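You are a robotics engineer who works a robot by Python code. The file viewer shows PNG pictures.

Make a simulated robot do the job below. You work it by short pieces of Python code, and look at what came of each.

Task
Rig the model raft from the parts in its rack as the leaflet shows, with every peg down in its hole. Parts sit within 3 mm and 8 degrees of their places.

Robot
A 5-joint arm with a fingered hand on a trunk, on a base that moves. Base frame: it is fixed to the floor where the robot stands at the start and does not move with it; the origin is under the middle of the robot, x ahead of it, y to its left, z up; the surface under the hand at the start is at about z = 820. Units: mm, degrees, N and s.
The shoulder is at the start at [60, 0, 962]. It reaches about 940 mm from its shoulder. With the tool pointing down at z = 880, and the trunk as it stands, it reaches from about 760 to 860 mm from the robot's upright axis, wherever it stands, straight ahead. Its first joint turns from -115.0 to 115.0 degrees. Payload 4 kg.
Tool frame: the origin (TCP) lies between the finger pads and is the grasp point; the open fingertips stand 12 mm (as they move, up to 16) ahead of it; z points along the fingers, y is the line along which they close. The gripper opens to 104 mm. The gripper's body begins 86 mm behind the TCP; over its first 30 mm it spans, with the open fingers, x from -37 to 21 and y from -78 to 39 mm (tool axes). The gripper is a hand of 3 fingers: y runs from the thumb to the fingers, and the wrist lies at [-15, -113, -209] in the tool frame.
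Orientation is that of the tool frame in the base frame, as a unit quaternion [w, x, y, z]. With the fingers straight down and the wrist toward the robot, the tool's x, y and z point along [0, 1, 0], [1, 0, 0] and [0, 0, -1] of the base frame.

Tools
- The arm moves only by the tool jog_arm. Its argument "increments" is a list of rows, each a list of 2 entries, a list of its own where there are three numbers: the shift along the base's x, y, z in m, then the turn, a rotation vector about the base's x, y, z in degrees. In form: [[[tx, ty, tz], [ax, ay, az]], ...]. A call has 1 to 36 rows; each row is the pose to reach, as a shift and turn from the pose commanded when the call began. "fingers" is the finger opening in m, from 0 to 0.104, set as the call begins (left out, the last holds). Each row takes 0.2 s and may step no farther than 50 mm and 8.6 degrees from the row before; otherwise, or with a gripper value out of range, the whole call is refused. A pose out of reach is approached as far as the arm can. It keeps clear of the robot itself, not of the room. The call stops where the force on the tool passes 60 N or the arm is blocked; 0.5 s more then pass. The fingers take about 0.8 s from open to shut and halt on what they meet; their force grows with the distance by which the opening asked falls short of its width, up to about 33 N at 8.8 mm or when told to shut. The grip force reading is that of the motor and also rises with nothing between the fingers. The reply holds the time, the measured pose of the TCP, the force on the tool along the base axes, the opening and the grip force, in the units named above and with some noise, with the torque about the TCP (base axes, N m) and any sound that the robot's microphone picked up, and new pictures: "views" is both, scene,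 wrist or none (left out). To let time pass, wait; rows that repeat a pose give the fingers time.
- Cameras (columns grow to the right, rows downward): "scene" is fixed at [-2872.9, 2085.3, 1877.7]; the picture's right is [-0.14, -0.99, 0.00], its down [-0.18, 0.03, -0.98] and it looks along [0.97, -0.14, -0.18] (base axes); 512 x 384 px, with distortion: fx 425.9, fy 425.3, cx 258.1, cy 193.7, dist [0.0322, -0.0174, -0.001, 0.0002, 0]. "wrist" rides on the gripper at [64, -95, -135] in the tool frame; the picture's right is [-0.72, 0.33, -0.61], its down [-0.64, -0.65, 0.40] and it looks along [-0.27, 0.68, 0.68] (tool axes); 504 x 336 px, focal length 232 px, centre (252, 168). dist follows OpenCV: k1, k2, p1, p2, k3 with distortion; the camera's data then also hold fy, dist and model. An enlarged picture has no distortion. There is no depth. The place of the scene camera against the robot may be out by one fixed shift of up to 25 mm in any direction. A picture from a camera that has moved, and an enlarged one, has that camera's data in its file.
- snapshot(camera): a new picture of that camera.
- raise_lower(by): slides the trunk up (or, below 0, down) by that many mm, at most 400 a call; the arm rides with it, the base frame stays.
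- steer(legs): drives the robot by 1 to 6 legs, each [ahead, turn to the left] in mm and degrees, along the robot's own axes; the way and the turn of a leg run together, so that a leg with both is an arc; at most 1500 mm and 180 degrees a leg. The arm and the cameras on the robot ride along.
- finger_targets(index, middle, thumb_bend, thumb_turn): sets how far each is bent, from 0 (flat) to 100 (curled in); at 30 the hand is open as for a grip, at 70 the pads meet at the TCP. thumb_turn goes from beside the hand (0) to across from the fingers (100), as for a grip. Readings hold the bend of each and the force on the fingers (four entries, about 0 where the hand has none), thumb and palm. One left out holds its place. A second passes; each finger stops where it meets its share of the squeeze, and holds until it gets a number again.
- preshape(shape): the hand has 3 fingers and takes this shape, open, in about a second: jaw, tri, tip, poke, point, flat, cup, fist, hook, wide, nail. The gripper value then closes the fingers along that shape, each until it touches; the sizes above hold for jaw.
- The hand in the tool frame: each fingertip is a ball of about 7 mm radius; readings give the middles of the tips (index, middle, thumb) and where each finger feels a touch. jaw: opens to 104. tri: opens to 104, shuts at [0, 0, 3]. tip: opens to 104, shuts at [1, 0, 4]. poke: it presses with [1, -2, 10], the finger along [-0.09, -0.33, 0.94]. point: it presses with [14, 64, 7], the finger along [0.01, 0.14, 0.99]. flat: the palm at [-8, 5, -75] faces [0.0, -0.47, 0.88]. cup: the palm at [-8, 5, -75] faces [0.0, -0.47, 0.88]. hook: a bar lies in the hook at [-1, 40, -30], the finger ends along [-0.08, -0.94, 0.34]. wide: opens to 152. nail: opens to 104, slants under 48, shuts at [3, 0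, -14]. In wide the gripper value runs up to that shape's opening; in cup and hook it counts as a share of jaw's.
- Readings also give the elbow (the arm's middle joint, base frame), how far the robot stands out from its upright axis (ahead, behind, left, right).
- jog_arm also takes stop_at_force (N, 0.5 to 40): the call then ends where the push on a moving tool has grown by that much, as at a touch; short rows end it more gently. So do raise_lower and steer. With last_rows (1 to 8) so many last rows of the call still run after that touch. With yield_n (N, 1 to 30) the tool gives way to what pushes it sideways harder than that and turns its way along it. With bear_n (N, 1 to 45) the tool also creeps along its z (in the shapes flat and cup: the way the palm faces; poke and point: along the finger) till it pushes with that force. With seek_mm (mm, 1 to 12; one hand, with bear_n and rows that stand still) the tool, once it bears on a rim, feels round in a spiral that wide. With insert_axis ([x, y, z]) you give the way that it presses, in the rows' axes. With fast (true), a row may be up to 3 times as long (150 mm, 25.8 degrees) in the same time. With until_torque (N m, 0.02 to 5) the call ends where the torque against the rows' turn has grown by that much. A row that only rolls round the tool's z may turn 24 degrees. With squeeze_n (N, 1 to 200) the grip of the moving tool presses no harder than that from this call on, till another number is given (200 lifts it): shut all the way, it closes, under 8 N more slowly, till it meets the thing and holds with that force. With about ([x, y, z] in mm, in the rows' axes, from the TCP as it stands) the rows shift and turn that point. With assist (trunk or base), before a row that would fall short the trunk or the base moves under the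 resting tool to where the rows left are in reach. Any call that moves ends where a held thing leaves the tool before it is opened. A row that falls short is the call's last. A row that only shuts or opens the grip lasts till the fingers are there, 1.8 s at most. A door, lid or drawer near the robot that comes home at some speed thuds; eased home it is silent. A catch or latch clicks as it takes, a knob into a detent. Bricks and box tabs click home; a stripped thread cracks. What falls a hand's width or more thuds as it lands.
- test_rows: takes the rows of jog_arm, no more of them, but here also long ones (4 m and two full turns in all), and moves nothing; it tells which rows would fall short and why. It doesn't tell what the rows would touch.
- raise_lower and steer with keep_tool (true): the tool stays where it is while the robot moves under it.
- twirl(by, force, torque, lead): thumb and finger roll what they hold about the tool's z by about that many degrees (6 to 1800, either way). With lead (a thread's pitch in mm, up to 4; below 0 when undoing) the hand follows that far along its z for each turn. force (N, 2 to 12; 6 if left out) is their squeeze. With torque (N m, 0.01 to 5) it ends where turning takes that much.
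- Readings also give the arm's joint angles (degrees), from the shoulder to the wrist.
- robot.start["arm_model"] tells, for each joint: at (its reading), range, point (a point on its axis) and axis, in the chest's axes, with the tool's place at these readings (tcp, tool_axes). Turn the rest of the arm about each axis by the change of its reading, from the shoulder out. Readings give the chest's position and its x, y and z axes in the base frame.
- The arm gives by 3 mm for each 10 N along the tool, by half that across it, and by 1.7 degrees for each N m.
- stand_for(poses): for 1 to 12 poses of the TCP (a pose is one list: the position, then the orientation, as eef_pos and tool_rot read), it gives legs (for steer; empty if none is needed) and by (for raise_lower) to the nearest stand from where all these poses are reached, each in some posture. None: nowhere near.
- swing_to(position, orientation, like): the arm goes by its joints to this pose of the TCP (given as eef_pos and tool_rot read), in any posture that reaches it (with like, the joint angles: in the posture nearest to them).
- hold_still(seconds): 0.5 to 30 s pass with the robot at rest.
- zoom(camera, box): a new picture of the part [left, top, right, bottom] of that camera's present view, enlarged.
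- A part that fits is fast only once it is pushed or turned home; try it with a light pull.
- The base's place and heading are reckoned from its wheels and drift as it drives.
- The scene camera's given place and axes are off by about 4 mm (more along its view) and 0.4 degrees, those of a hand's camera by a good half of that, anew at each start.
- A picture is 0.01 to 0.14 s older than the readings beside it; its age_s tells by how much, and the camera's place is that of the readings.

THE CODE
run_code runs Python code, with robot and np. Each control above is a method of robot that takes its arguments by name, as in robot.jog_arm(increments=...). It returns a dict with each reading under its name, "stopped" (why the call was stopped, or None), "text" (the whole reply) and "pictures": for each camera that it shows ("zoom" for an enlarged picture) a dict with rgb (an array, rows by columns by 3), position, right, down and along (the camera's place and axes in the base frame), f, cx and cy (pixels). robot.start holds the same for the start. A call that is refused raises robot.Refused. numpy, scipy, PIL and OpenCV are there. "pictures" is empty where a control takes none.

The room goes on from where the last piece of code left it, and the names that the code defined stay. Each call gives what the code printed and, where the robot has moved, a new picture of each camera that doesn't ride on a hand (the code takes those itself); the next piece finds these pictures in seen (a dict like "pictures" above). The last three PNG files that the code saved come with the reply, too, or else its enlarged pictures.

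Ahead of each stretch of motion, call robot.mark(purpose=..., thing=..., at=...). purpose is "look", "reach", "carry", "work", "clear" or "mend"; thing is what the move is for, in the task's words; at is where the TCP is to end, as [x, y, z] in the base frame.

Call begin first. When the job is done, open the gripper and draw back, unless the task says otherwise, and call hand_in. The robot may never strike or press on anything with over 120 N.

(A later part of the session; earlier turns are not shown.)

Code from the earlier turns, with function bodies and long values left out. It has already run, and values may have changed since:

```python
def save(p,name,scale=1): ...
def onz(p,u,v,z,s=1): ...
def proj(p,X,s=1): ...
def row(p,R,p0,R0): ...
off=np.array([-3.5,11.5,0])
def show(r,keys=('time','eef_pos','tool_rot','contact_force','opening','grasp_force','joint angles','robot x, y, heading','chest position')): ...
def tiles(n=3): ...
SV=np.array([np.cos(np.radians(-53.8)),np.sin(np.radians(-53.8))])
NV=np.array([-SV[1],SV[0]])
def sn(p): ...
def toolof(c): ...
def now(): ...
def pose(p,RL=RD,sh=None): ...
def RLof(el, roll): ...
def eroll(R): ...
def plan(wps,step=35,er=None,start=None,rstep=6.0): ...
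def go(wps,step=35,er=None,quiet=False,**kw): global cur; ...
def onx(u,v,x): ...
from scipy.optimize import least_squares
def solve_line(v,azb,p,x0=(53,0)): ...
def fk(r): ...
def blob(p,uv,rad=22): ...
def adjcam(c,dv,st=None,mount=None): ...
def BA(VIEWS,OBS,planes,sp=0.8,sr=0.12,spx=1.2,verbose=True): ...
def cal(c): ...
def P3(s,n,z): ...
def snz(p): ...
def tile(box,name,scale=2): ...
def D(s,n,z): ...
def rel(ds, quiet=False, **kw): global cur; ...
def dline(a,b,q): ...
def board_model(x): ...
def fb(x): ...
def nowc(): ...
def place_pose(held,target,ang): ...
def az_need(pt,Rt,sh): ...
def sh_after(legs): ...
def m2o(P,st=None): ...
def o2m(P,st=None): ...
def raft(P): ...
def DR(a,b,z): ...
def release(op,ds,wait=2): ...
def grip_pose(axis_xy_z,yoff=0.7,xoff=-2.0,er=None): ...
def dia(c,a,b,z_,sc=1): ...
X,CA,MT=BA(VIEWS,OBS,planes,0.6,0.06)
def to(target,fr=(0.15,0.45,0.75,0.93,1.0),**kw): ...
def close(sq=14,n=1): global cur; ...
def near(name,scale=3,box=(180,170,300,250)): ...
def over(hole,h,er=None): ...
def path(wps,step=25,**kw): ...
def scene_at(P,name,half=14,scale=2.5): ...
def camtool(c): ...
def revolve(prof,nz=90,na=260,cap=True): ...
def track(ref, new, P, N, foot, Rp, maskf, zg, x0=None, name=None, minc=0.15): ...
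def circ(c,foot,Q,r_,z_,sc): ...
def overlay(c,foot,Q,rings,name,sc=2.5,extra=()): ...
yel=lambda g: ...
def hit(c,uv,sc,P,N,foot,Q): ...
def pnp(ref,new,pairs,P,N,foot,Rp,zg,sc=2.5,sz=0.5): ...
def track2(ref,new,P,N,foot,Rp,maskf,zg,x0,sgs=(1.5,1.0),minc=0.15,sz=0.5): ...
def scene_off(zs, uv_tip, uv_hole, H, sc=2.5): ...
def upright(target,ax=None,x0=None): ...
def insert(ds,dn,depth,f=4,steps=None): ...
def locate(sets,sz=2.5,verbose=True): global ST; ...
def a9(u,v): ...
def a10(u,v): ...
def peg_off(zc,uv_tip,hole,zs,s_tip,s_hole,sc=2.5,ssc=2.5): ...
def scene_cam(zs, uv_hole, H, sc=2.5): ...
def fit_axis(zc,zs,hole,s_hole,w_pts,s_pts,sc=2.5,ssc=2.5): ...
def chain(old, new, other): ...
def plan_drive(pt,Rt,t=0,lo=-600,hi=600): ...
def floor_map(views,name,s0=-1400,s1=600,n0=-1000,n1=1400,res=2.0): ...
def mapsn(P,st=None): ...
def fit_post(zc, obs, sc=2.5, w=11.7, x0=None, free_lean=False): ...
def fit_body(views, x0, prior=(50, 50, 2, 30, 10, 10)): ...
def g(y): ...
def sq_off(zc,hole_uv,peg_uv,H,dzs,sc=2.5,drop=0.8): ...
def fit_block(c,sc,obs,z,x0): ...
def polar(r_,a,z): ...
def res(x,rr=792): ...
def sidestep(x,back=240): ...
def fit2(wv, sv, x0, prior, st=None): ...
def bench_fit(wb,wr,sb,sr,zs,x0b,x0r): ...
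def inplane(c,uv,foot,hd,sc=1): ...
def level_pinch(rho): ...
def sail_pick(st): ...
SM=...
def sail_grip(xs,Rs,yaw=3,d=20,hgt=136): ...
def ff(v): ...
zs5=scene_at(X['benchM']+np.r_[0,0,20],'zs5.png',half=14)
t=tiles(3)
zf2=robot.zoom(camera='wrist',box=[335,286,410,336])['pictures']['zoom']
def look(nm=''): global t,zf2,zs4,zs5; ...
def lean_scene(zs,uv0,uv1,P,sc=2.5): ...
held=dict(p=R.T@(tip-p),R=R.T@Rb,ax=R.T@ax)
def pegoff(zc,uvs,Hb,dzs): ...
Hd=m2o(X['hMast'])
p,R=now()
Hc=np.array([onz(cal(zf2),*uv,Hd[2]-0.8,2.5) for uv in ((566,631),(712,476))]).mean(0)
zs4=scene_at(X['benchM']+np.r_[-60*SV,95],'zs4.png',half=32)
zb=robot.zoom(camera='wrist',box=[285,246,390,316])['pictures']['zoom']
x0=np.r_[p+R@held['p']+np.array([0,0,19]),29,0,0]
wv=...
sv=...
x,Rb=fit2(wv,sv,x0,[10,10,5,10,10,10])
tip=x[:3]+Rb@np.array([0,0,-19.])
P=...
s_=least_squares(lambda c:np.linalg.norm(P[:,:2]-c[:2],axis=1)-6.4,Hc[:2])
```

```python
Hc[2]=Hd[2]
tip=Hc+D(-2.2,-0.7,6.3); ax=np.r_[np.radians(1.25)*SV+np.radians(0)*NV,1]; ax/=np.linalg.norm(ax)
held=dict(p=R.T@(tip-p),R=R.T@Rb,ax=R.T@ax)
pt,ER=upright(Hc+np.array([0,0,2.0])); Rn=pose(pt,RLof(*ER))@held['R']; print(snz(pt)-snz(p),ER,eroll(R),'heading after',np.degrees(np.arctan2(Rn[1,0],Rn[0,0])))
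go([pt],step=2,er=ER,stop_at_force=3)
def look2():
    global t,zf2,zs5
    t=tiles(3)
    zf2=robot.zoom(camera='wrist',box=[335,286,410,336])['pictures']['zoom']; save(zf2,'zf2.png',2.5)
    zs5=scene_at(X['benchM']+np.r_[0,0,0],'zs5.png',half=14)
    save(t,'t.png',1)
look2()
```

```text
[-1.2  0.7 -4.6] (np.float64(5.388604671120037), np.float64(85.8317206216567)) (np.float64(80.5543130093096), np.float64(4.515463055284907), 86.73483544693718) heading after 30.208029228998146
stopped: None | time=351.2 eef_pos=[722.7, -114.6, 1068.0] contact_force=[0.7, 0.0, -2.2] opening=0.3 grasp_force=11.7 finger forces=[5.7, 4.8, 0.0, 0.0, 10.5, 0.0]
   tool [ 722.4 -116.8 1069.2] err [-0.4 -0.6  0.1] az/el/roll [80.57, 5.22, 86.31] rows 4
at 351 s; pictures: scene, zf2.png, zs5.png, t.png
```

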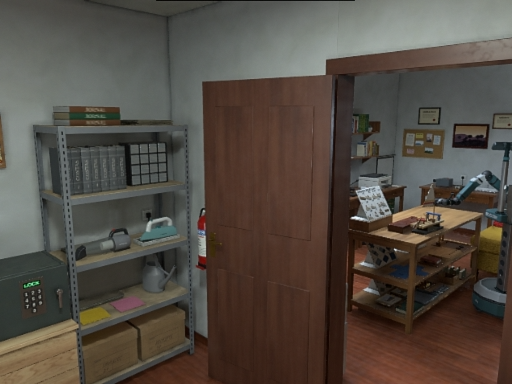

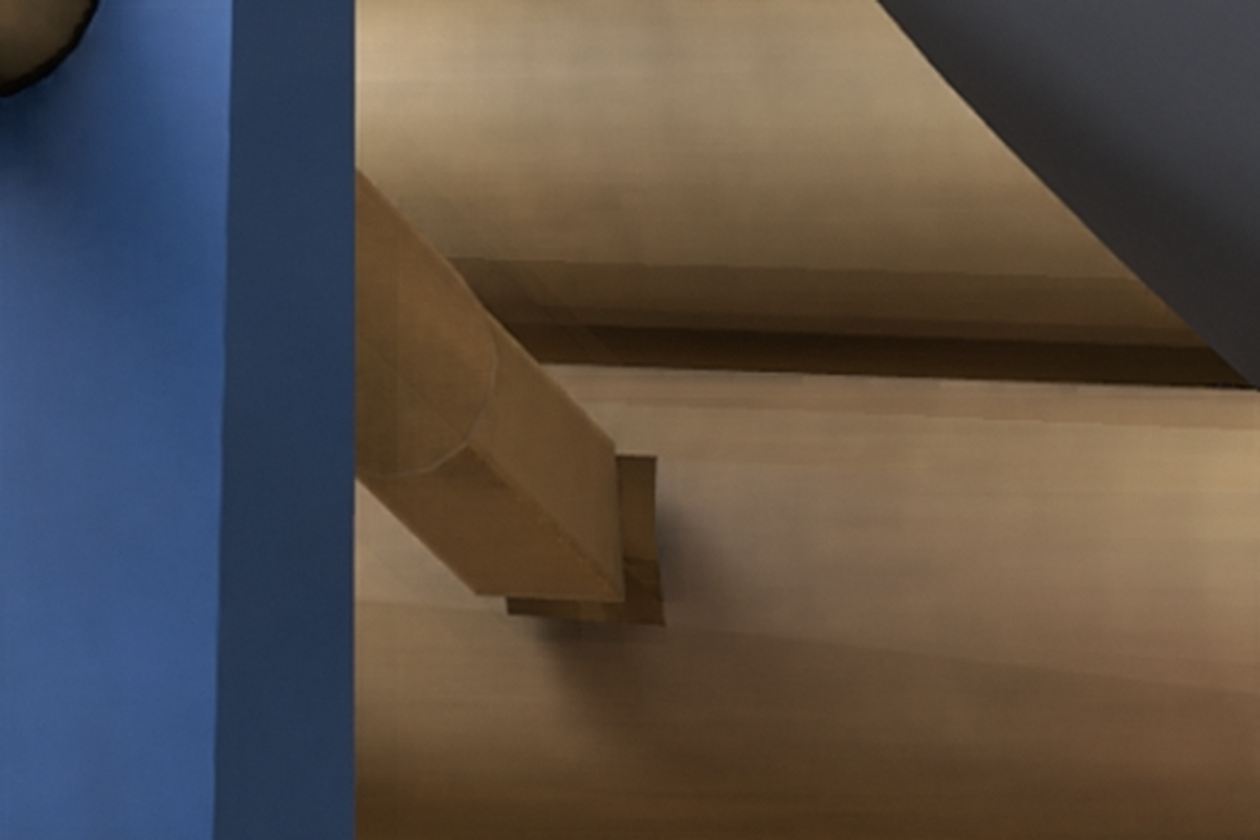

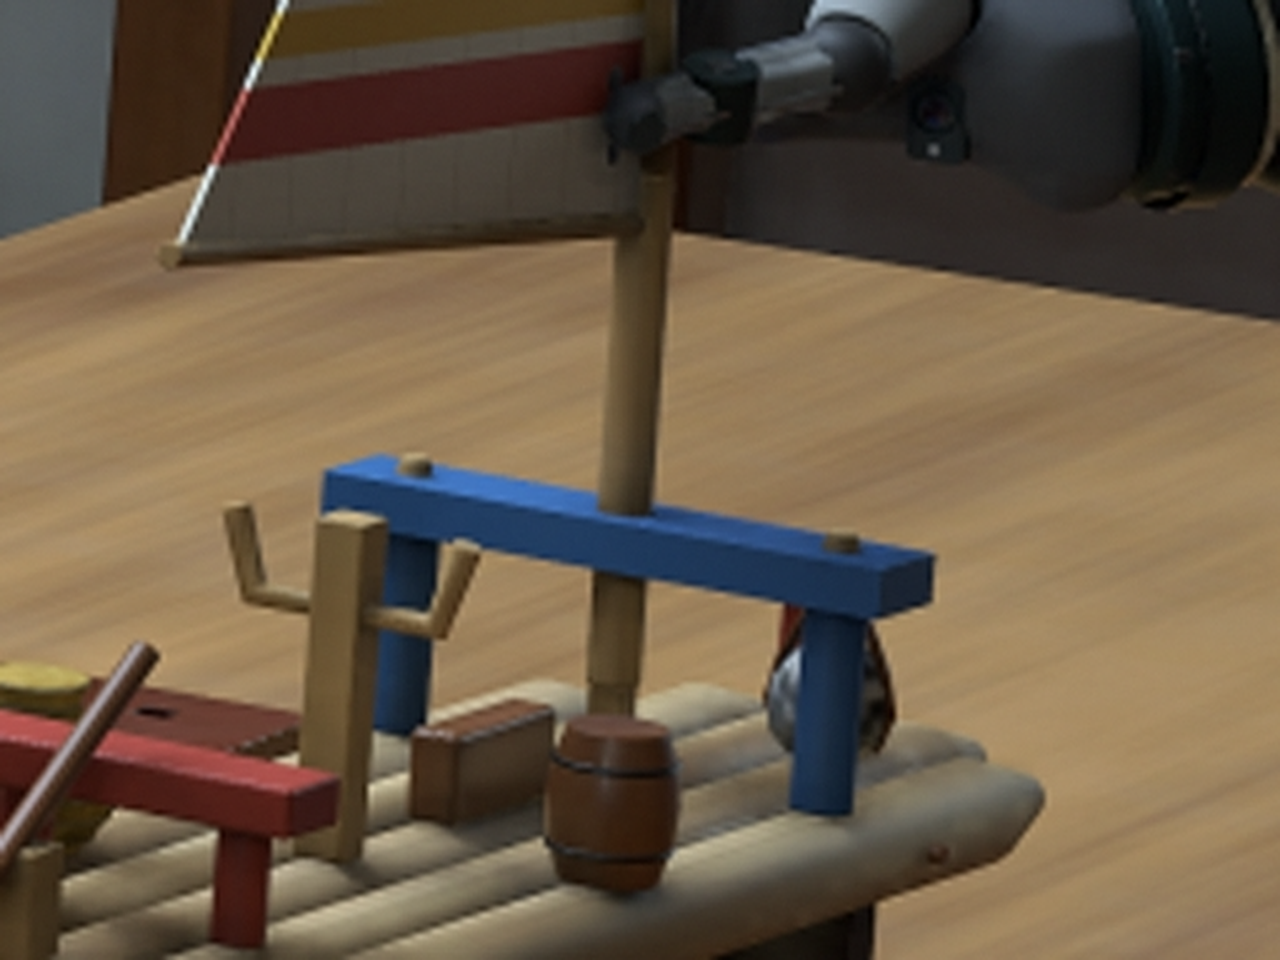

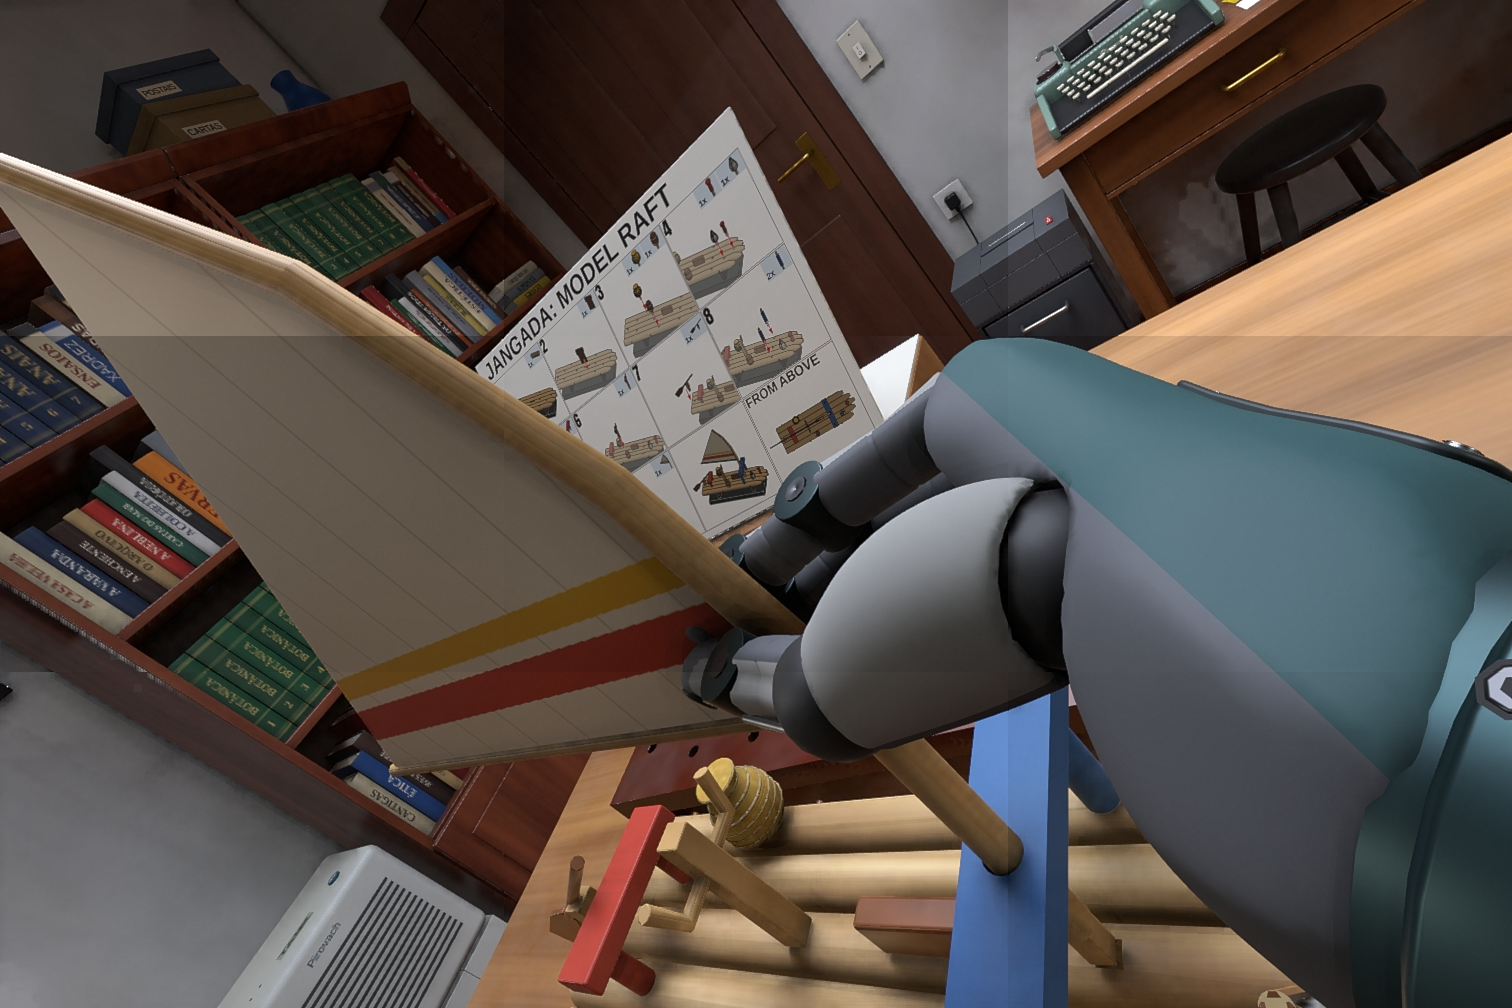

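```python
sq_off(zf2,((665,626),(506,614),(657,456)),((624,603),(477,594),(613,441)),Hd,(1,1.5,2,2.5))
print((765.6-681)/4.14)
```

```text
hole [608.2  66.7 909.3] [8.52, 8.46] [118.8, -241.3]
dz 1 peg-hole [-1.12, 0.21] [7.93, 8.09] [119.4, -239.6]
dz 1.5 peg-hole [-0.92, -0.02] [7.91, 8.07] [119.4, -239.6]
dz 2 peg-hole [-0.72, -0.25] [7.9, 8.05] [119.4, -239.6]
dz 2.5 peg-hole [-0.52, -0.48] [7.88, 8.04] [119.4, -239.6]
20.43478260869566
at 351 s; pictures: none, as the robot has not moved
```

```python
p,R=now()
Hc=np.array([onz(cal(zf2),*uv,Hd[2]-0.8,2.5) for uv in ((506,614),(657,456))]).mean(0); Hc[2]=Hd[2]
tip=Hc+D(-0.8,-0.1,1.7); ax=np.r_[np.radians(0.35)*SV,1]; ax/=np.linalg.norm(ax)
held=dict(p=R.T@(tip-p),R=held['R'],ax=R.T@ax)
pt,ER=upright(Hc+np.array([0,0,1.7])); RL=RLof(*ER); print(snz(pt)-snz(p),ER)
rows=[]
for dz in (0.1,0.4,1.0,1.7,2.5,3.4,4.5,6,8,11,14,17,19,20.5,22,23.5):
    q=pt-np.array([0,0,dz]); a,b=row(q,pose(q,RL),p,R); rows.append([[float(v) for v in a],[float(v) for v in b]])
cur=robot.jog_arm(increments=rows,stop_at_force=2.5); show(cur,('time','contact_force','opening','grasp_force','finger forces'))
p2,R2=now(); print('moved',snz(p2)-snz(p),eroll(R2))
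look2()
```

```text
[-0.2  0.1 -0.1] (np.float64(5.460502574812527), np.float64(86.05166147834814))
stopped: stopped in row 16: the force on the tool changed by as much as was asked; the commanded pose now lies on the row's line, as far along as the tool got | time=355.2 contact_force=[-0.4, -0.5, 1.8] opening=0.3 grasp_force=11.4 finger forces=[5.8, 4.3, 0.0, 0.1, 10.3, 0.0]
moved [  0.4   1.3 -22. ] (np.float64(80.42633655251048), np.float64(5.7134632023859675), 85.80076016689466)
at 355 s; pictures: scene, zf2.png, zs5.png, t.png
```

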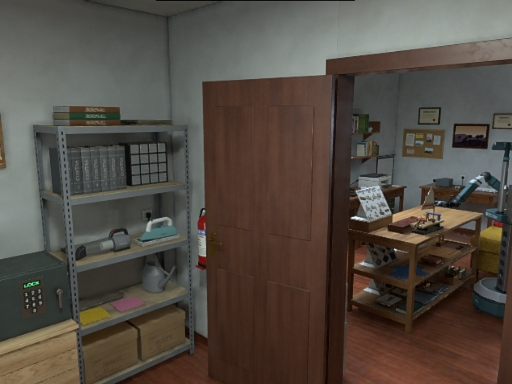

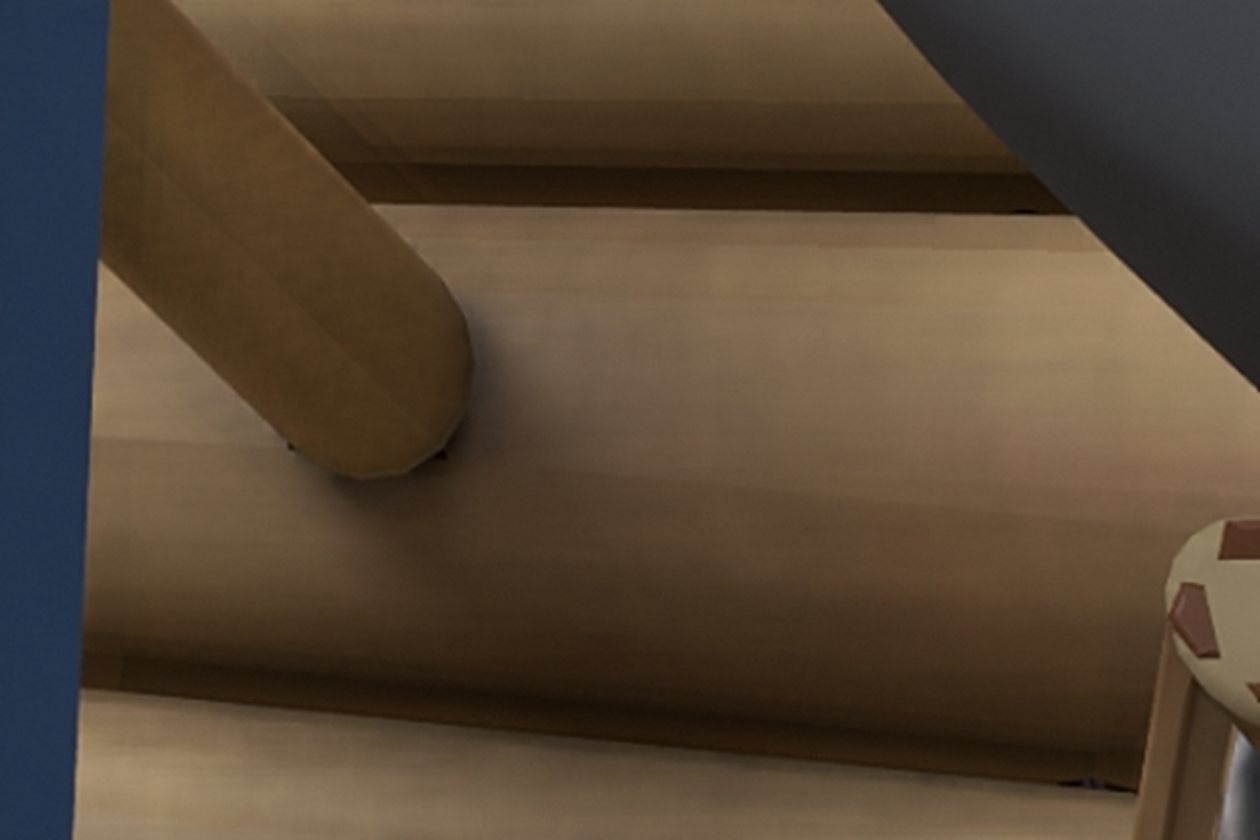

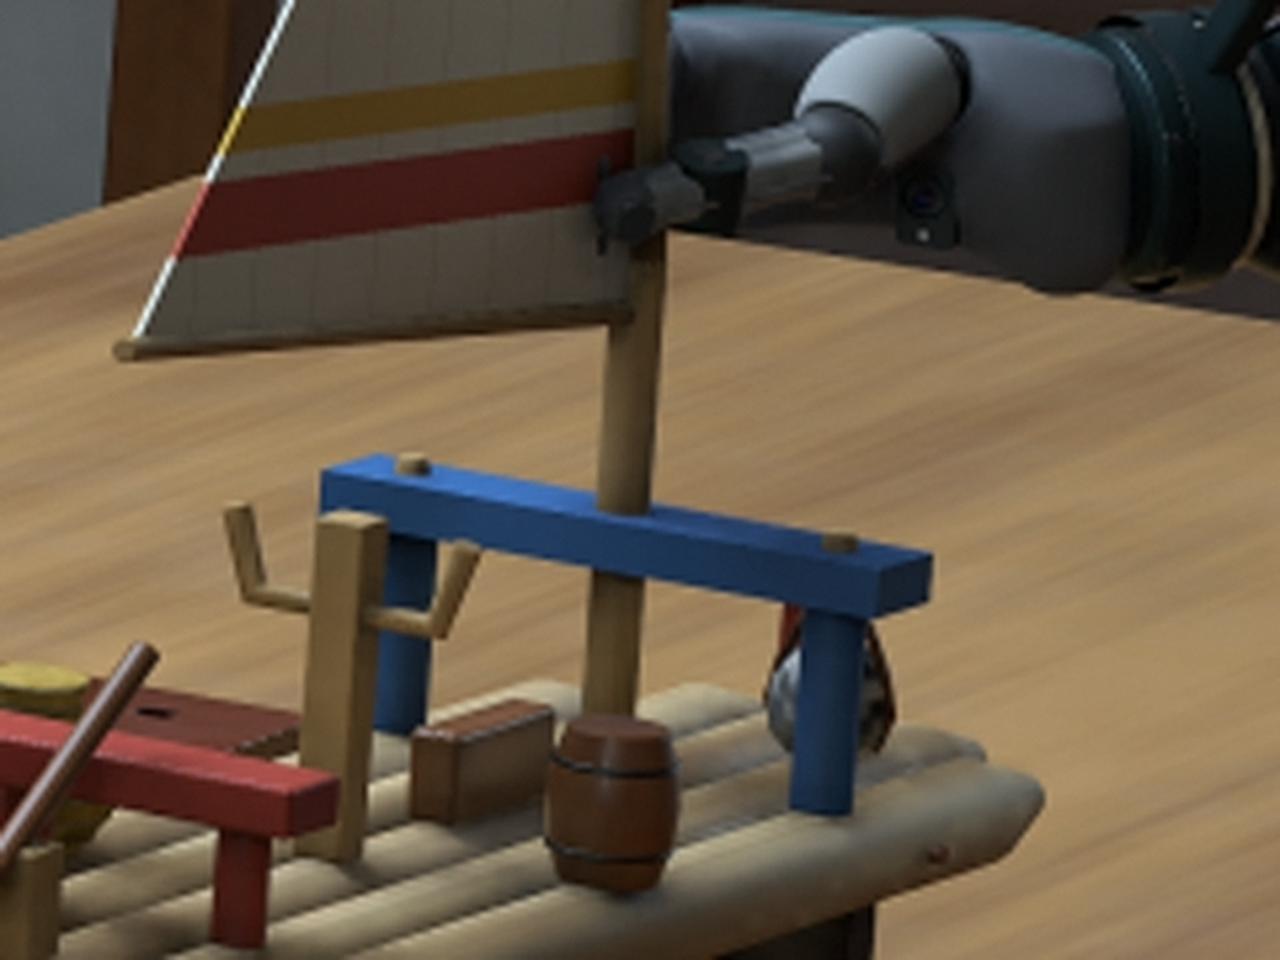

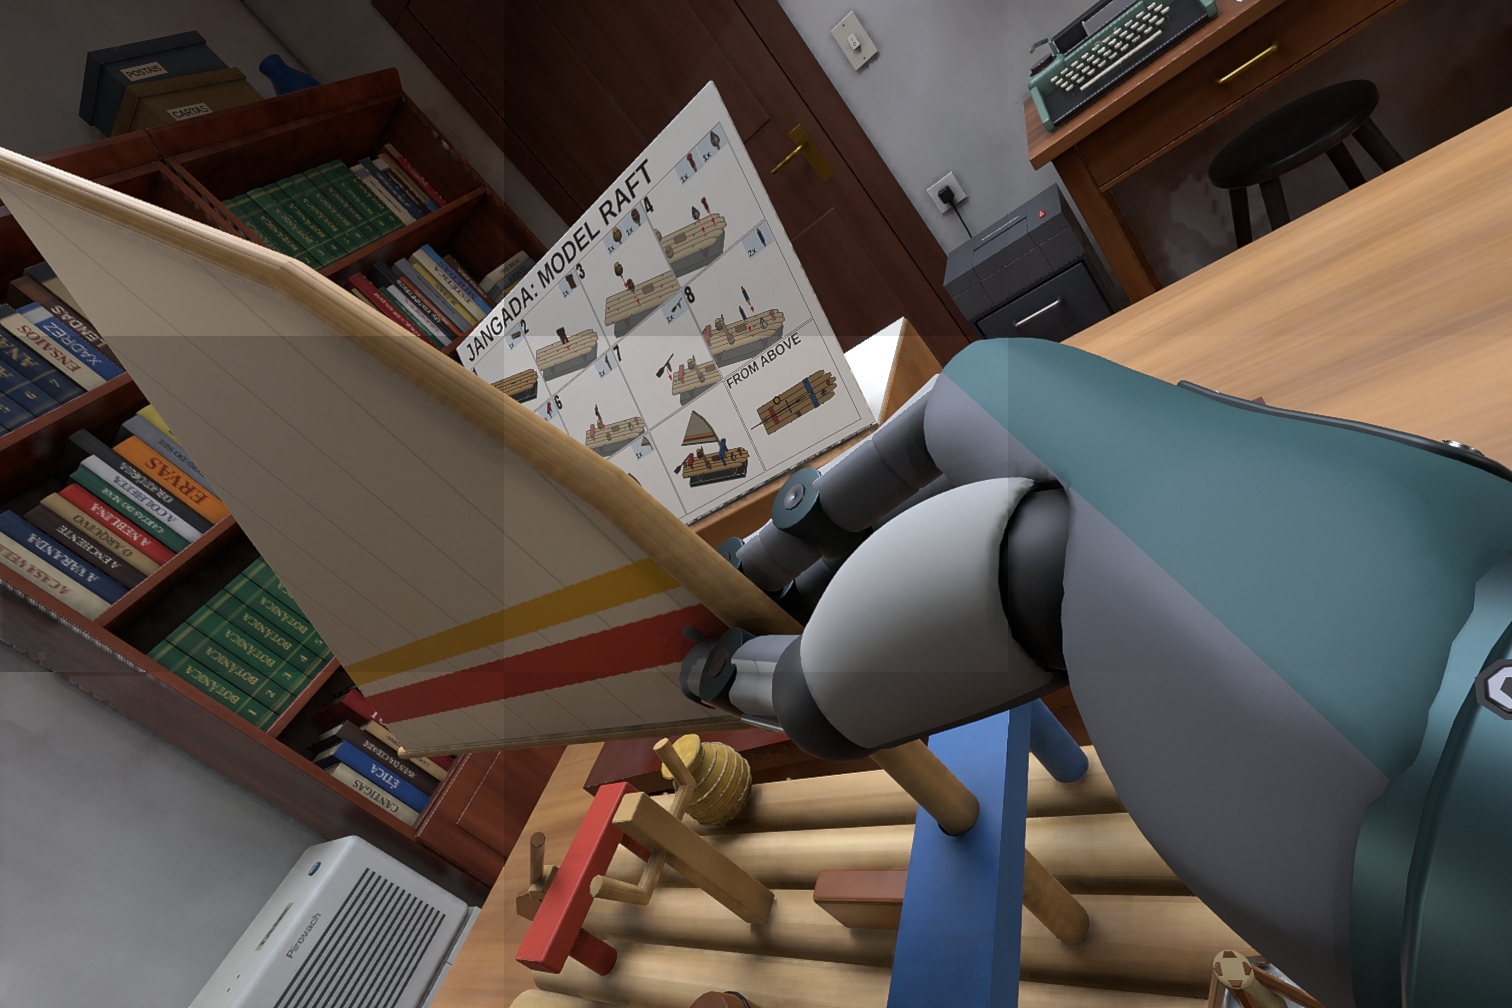

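```python
THING='mast with sail'
sd=np.array([np.cos(np.radians(-61.3)),np.sin(np.radians(-61.3)),0]); nd=np.array([-sd[1],sd[0],0])
ds=[sd*a+nd*b+np.array([0,0,c]) for a,b,c in ((4,0,0),(15,0,0),(32,0,0),(55,-1,0),(82,-6,3),(110,-18,9),(135,-36,17),(155,-56,25),(167,-70,30),(171,-75,32))]
release(0.05,ds,wait=3)
t=tiles(3); save(t,'t.png',1)
zs4=scene_at(X['benchM']+np.r_[-100*SV,75],'zs4.png',half=34)
```

```text
stopped: None | time=359.9 contact_force=[0.0, -0.6, -0.1] opening=49.5 grasp_force=0.1 finger forces=[0.0, 0.0, 0.0, 0.1, 0.0, 0.1]
   tool snz [ 751.   -25.  1079.8] moved [159.2 -98.2  32.5] az/el/roll [75.95, 5.7, 85.72]
at 360 s; pictures: scene, t.png, zs4.png
```

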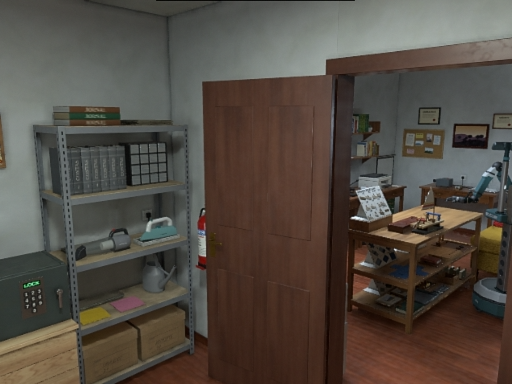

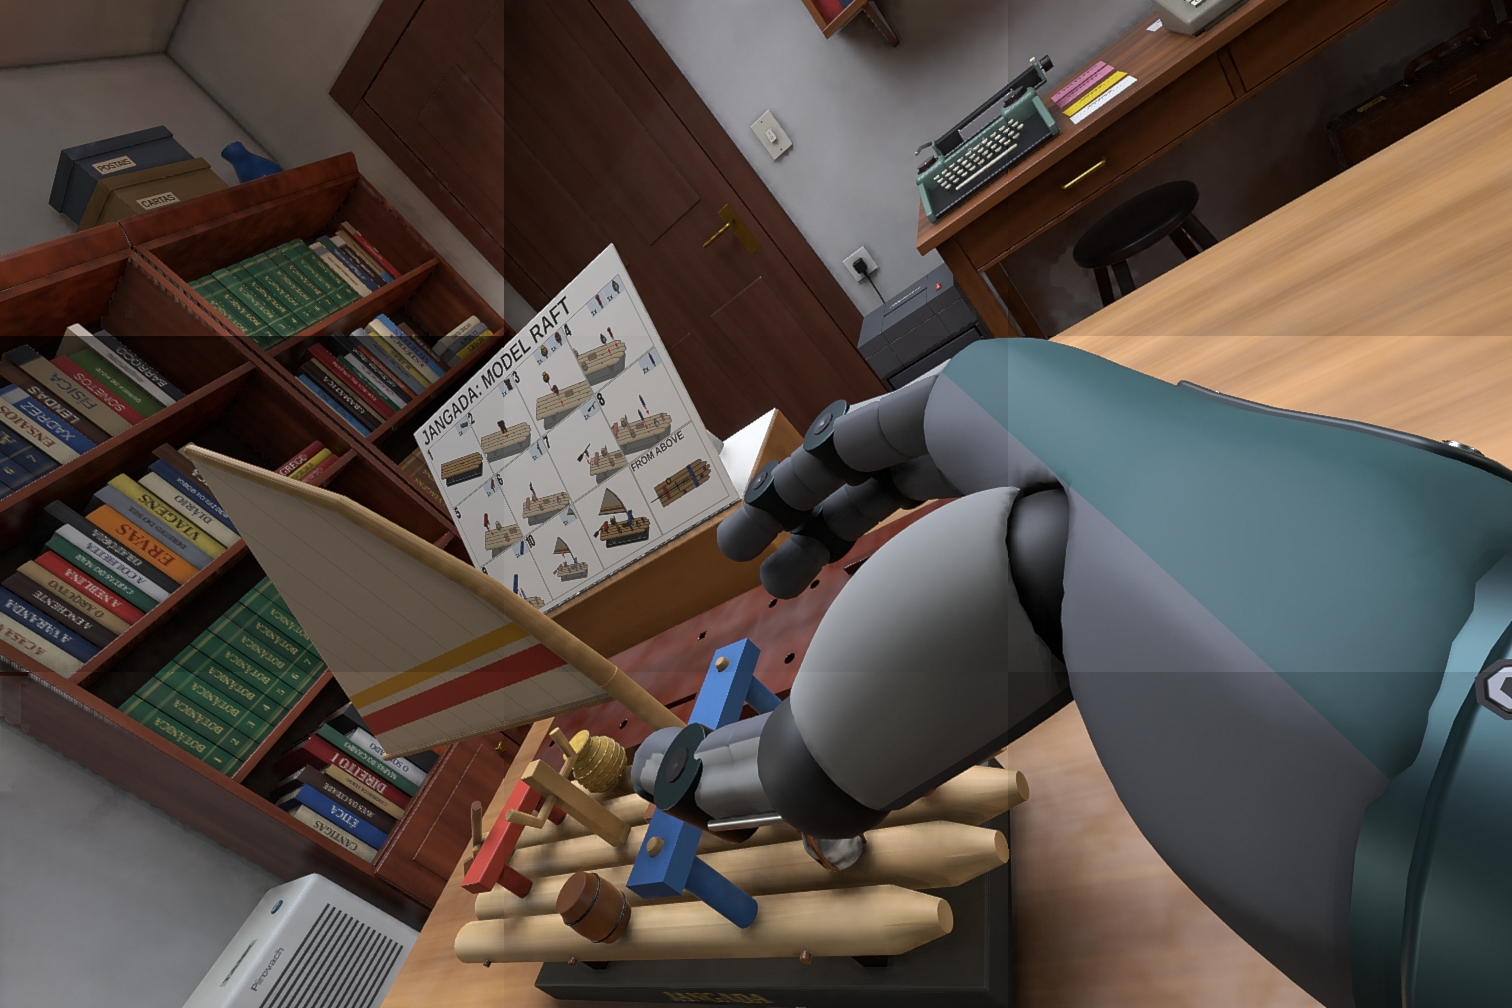

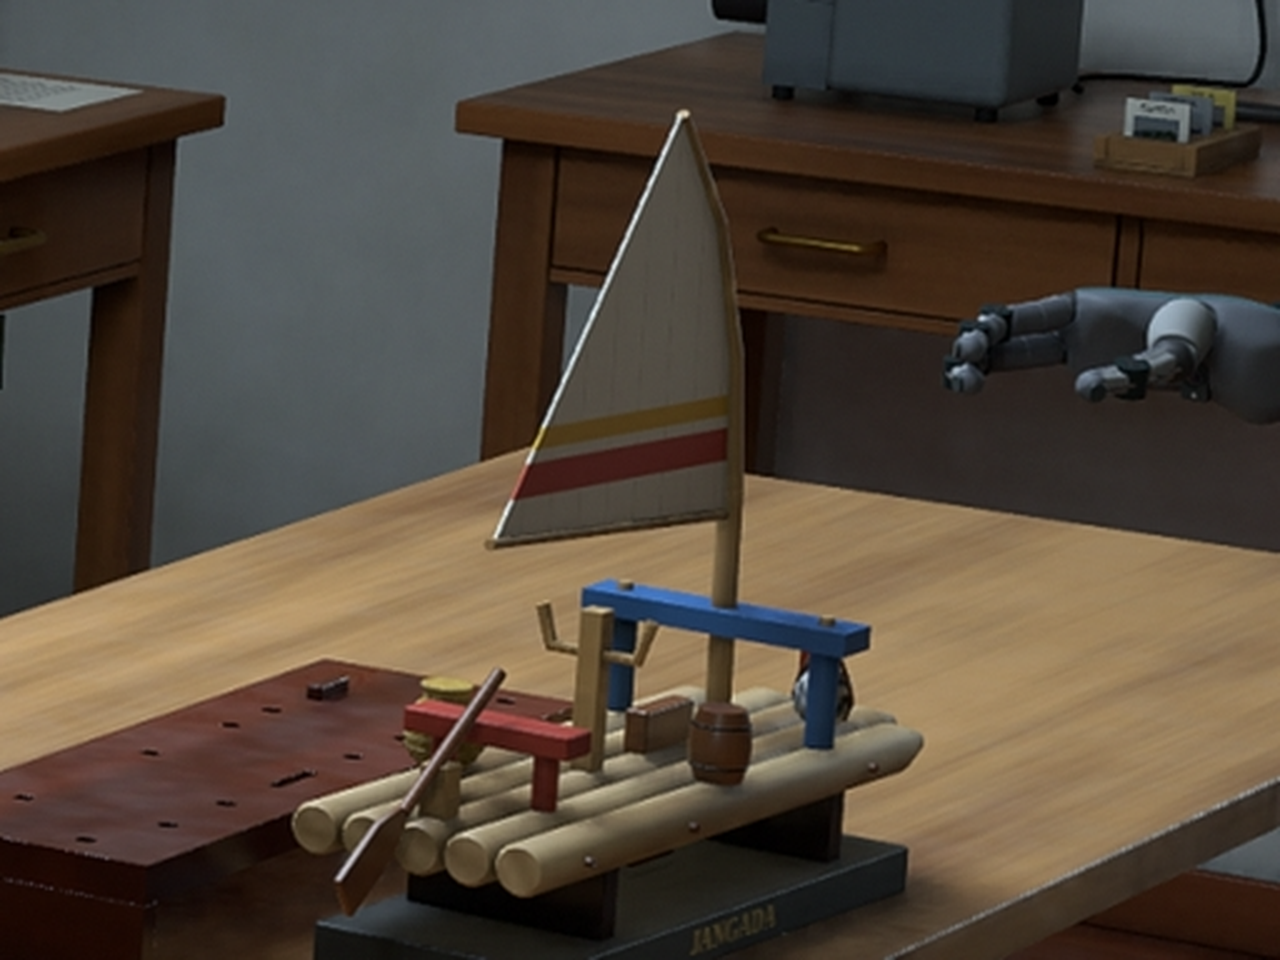

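```python
zl=robot.zoom(camera='wrist',box=[175,135,259,191])['pictures']['zoom']; save(zl,'zl.png',2.5)
zs5=scene_at(X['benchM']+np.r_[0,0,0],'zs5.png',half=14)
zw=robot.zoom(camera='wrist',box=[145,200,349,336])['pictures']['zoom']; save(zw,'zw.png',3)
# pose of the standing sail from the two views
x0=np.r_[m2o(X['hMast']),28.7,0,0]
wv=[(t,1,[(SM['top'],(188,451)),(SM['k2'],(330,499)),(SM['end'],(387,756)),(SM['joint'],(613,678))],3)]
sv=(zs4,2.5,[(SM['top'],(684,116)),(SM['k2'],(719,222)),(SM['k1'],(736,360)),(SM['end'],(490,544)),((0,0,61.5),(724,603))],3)
x,Rb=fit2(wv,sv,x0,[2,2,2,10,10,10]); print(snz(x[:3])-snz(x0[:3]))
```

```text
at [610.1  66.  912.4] heading 28.43 lean s,n [-2.5  0.3] +- [1.2 1.7 0.7 0.3 0.3 0.3] res [-0.5  0.   2.2  1.8 -0.7 -0.9 -1.5 -0.5  0.   0.5  0.1  1.3 -0.6 -2.1  0.2 -0.4  0.3  0.7]
[ 2.3 -0.3  2.3]
at 360 s; pictures: zl.png, zs5.png, zw.png
```

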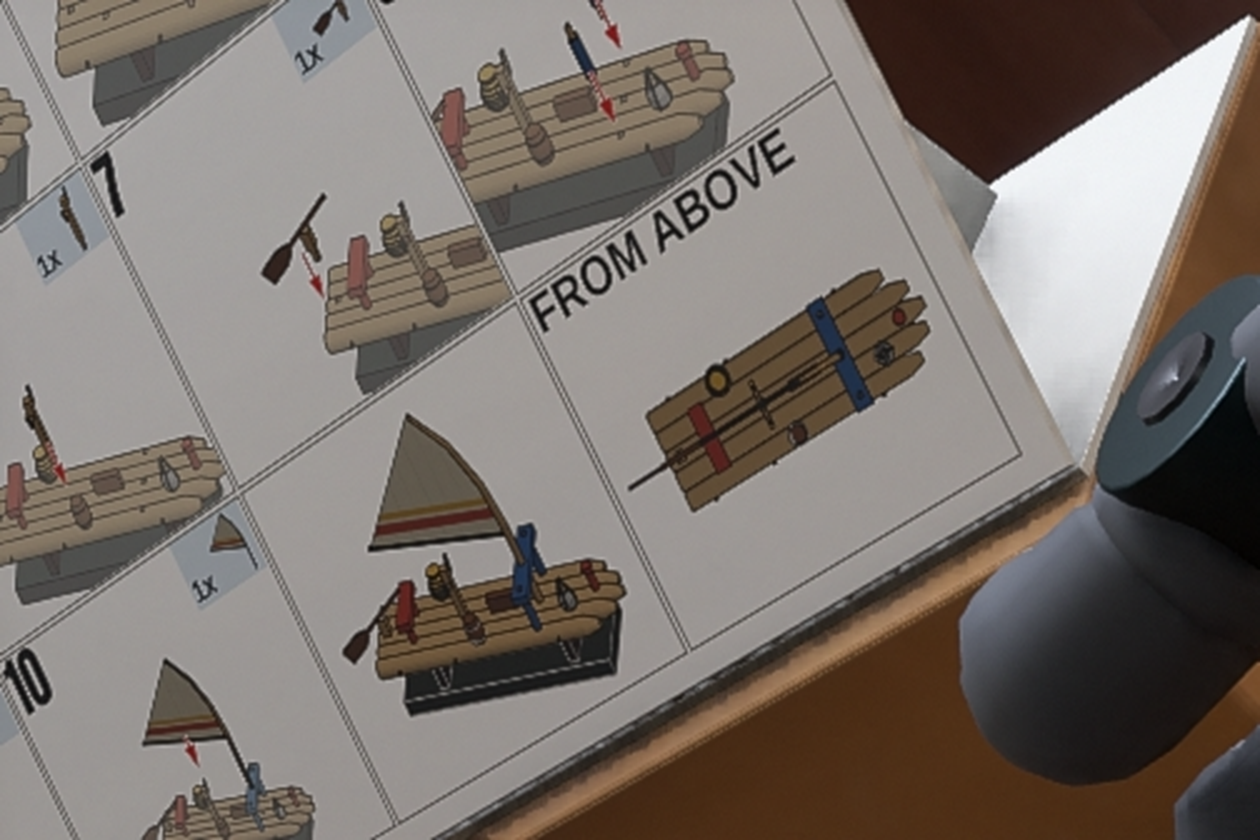

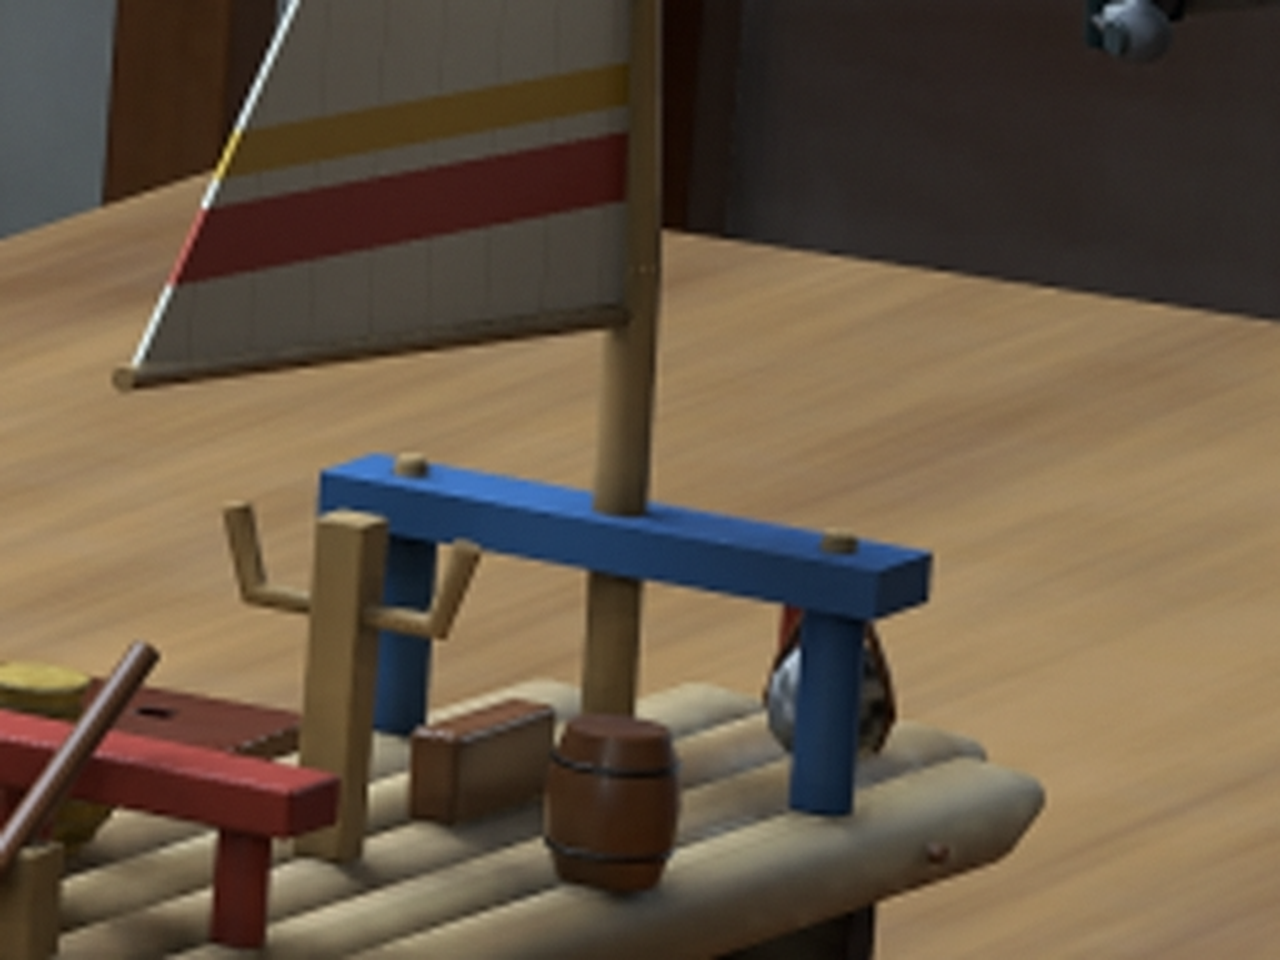

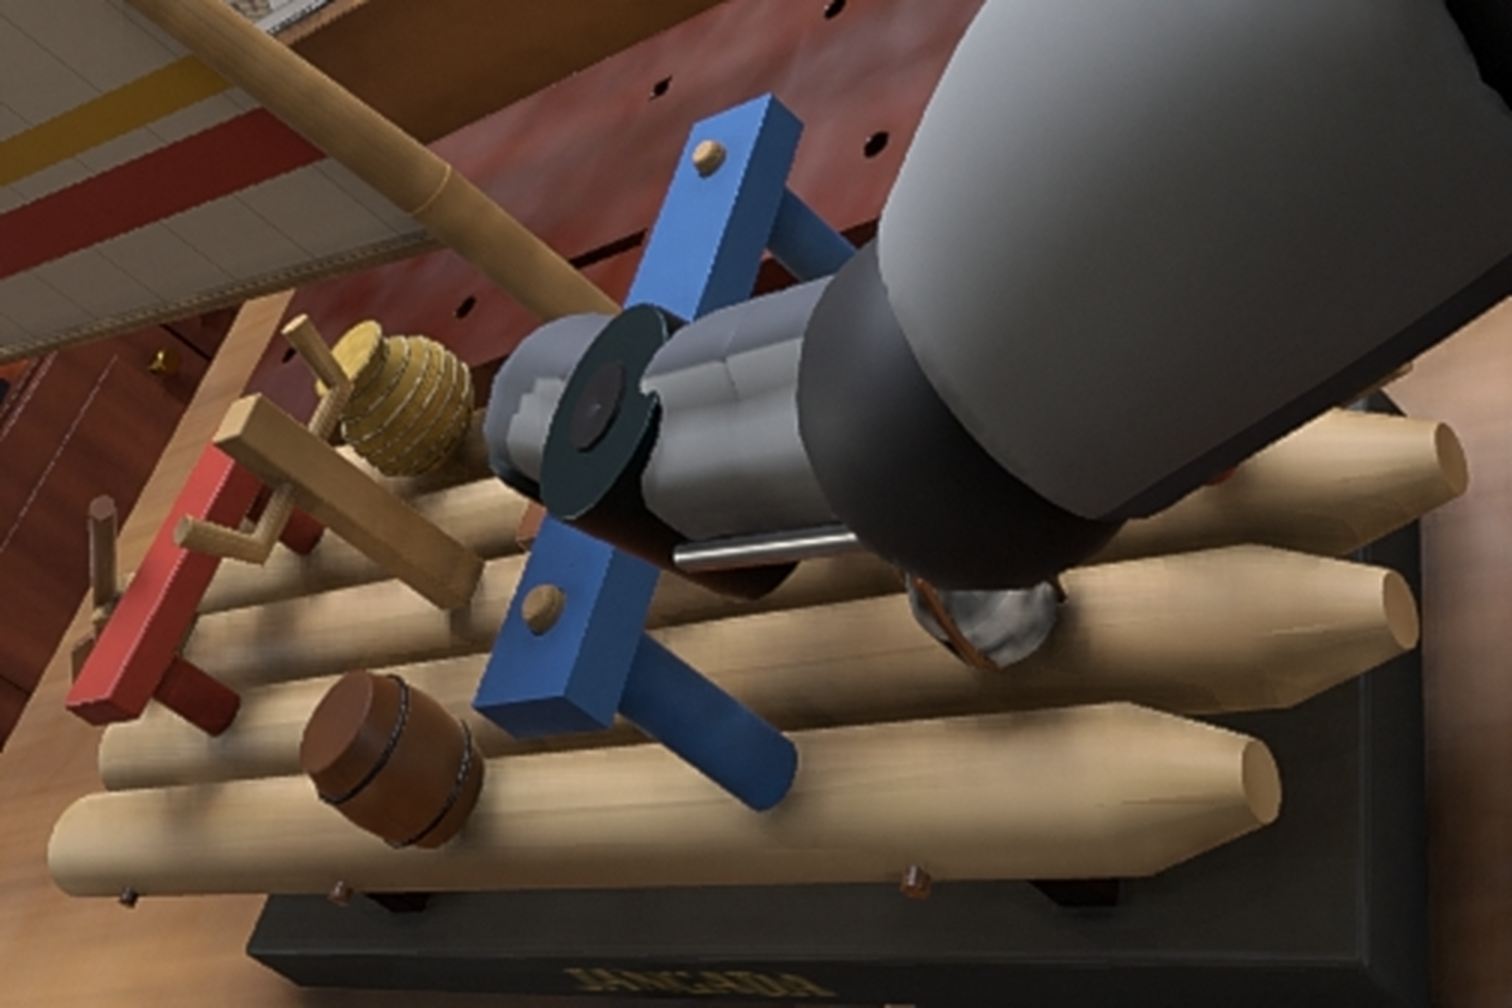

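Request:
hand_in()

```text
Handed in.
```

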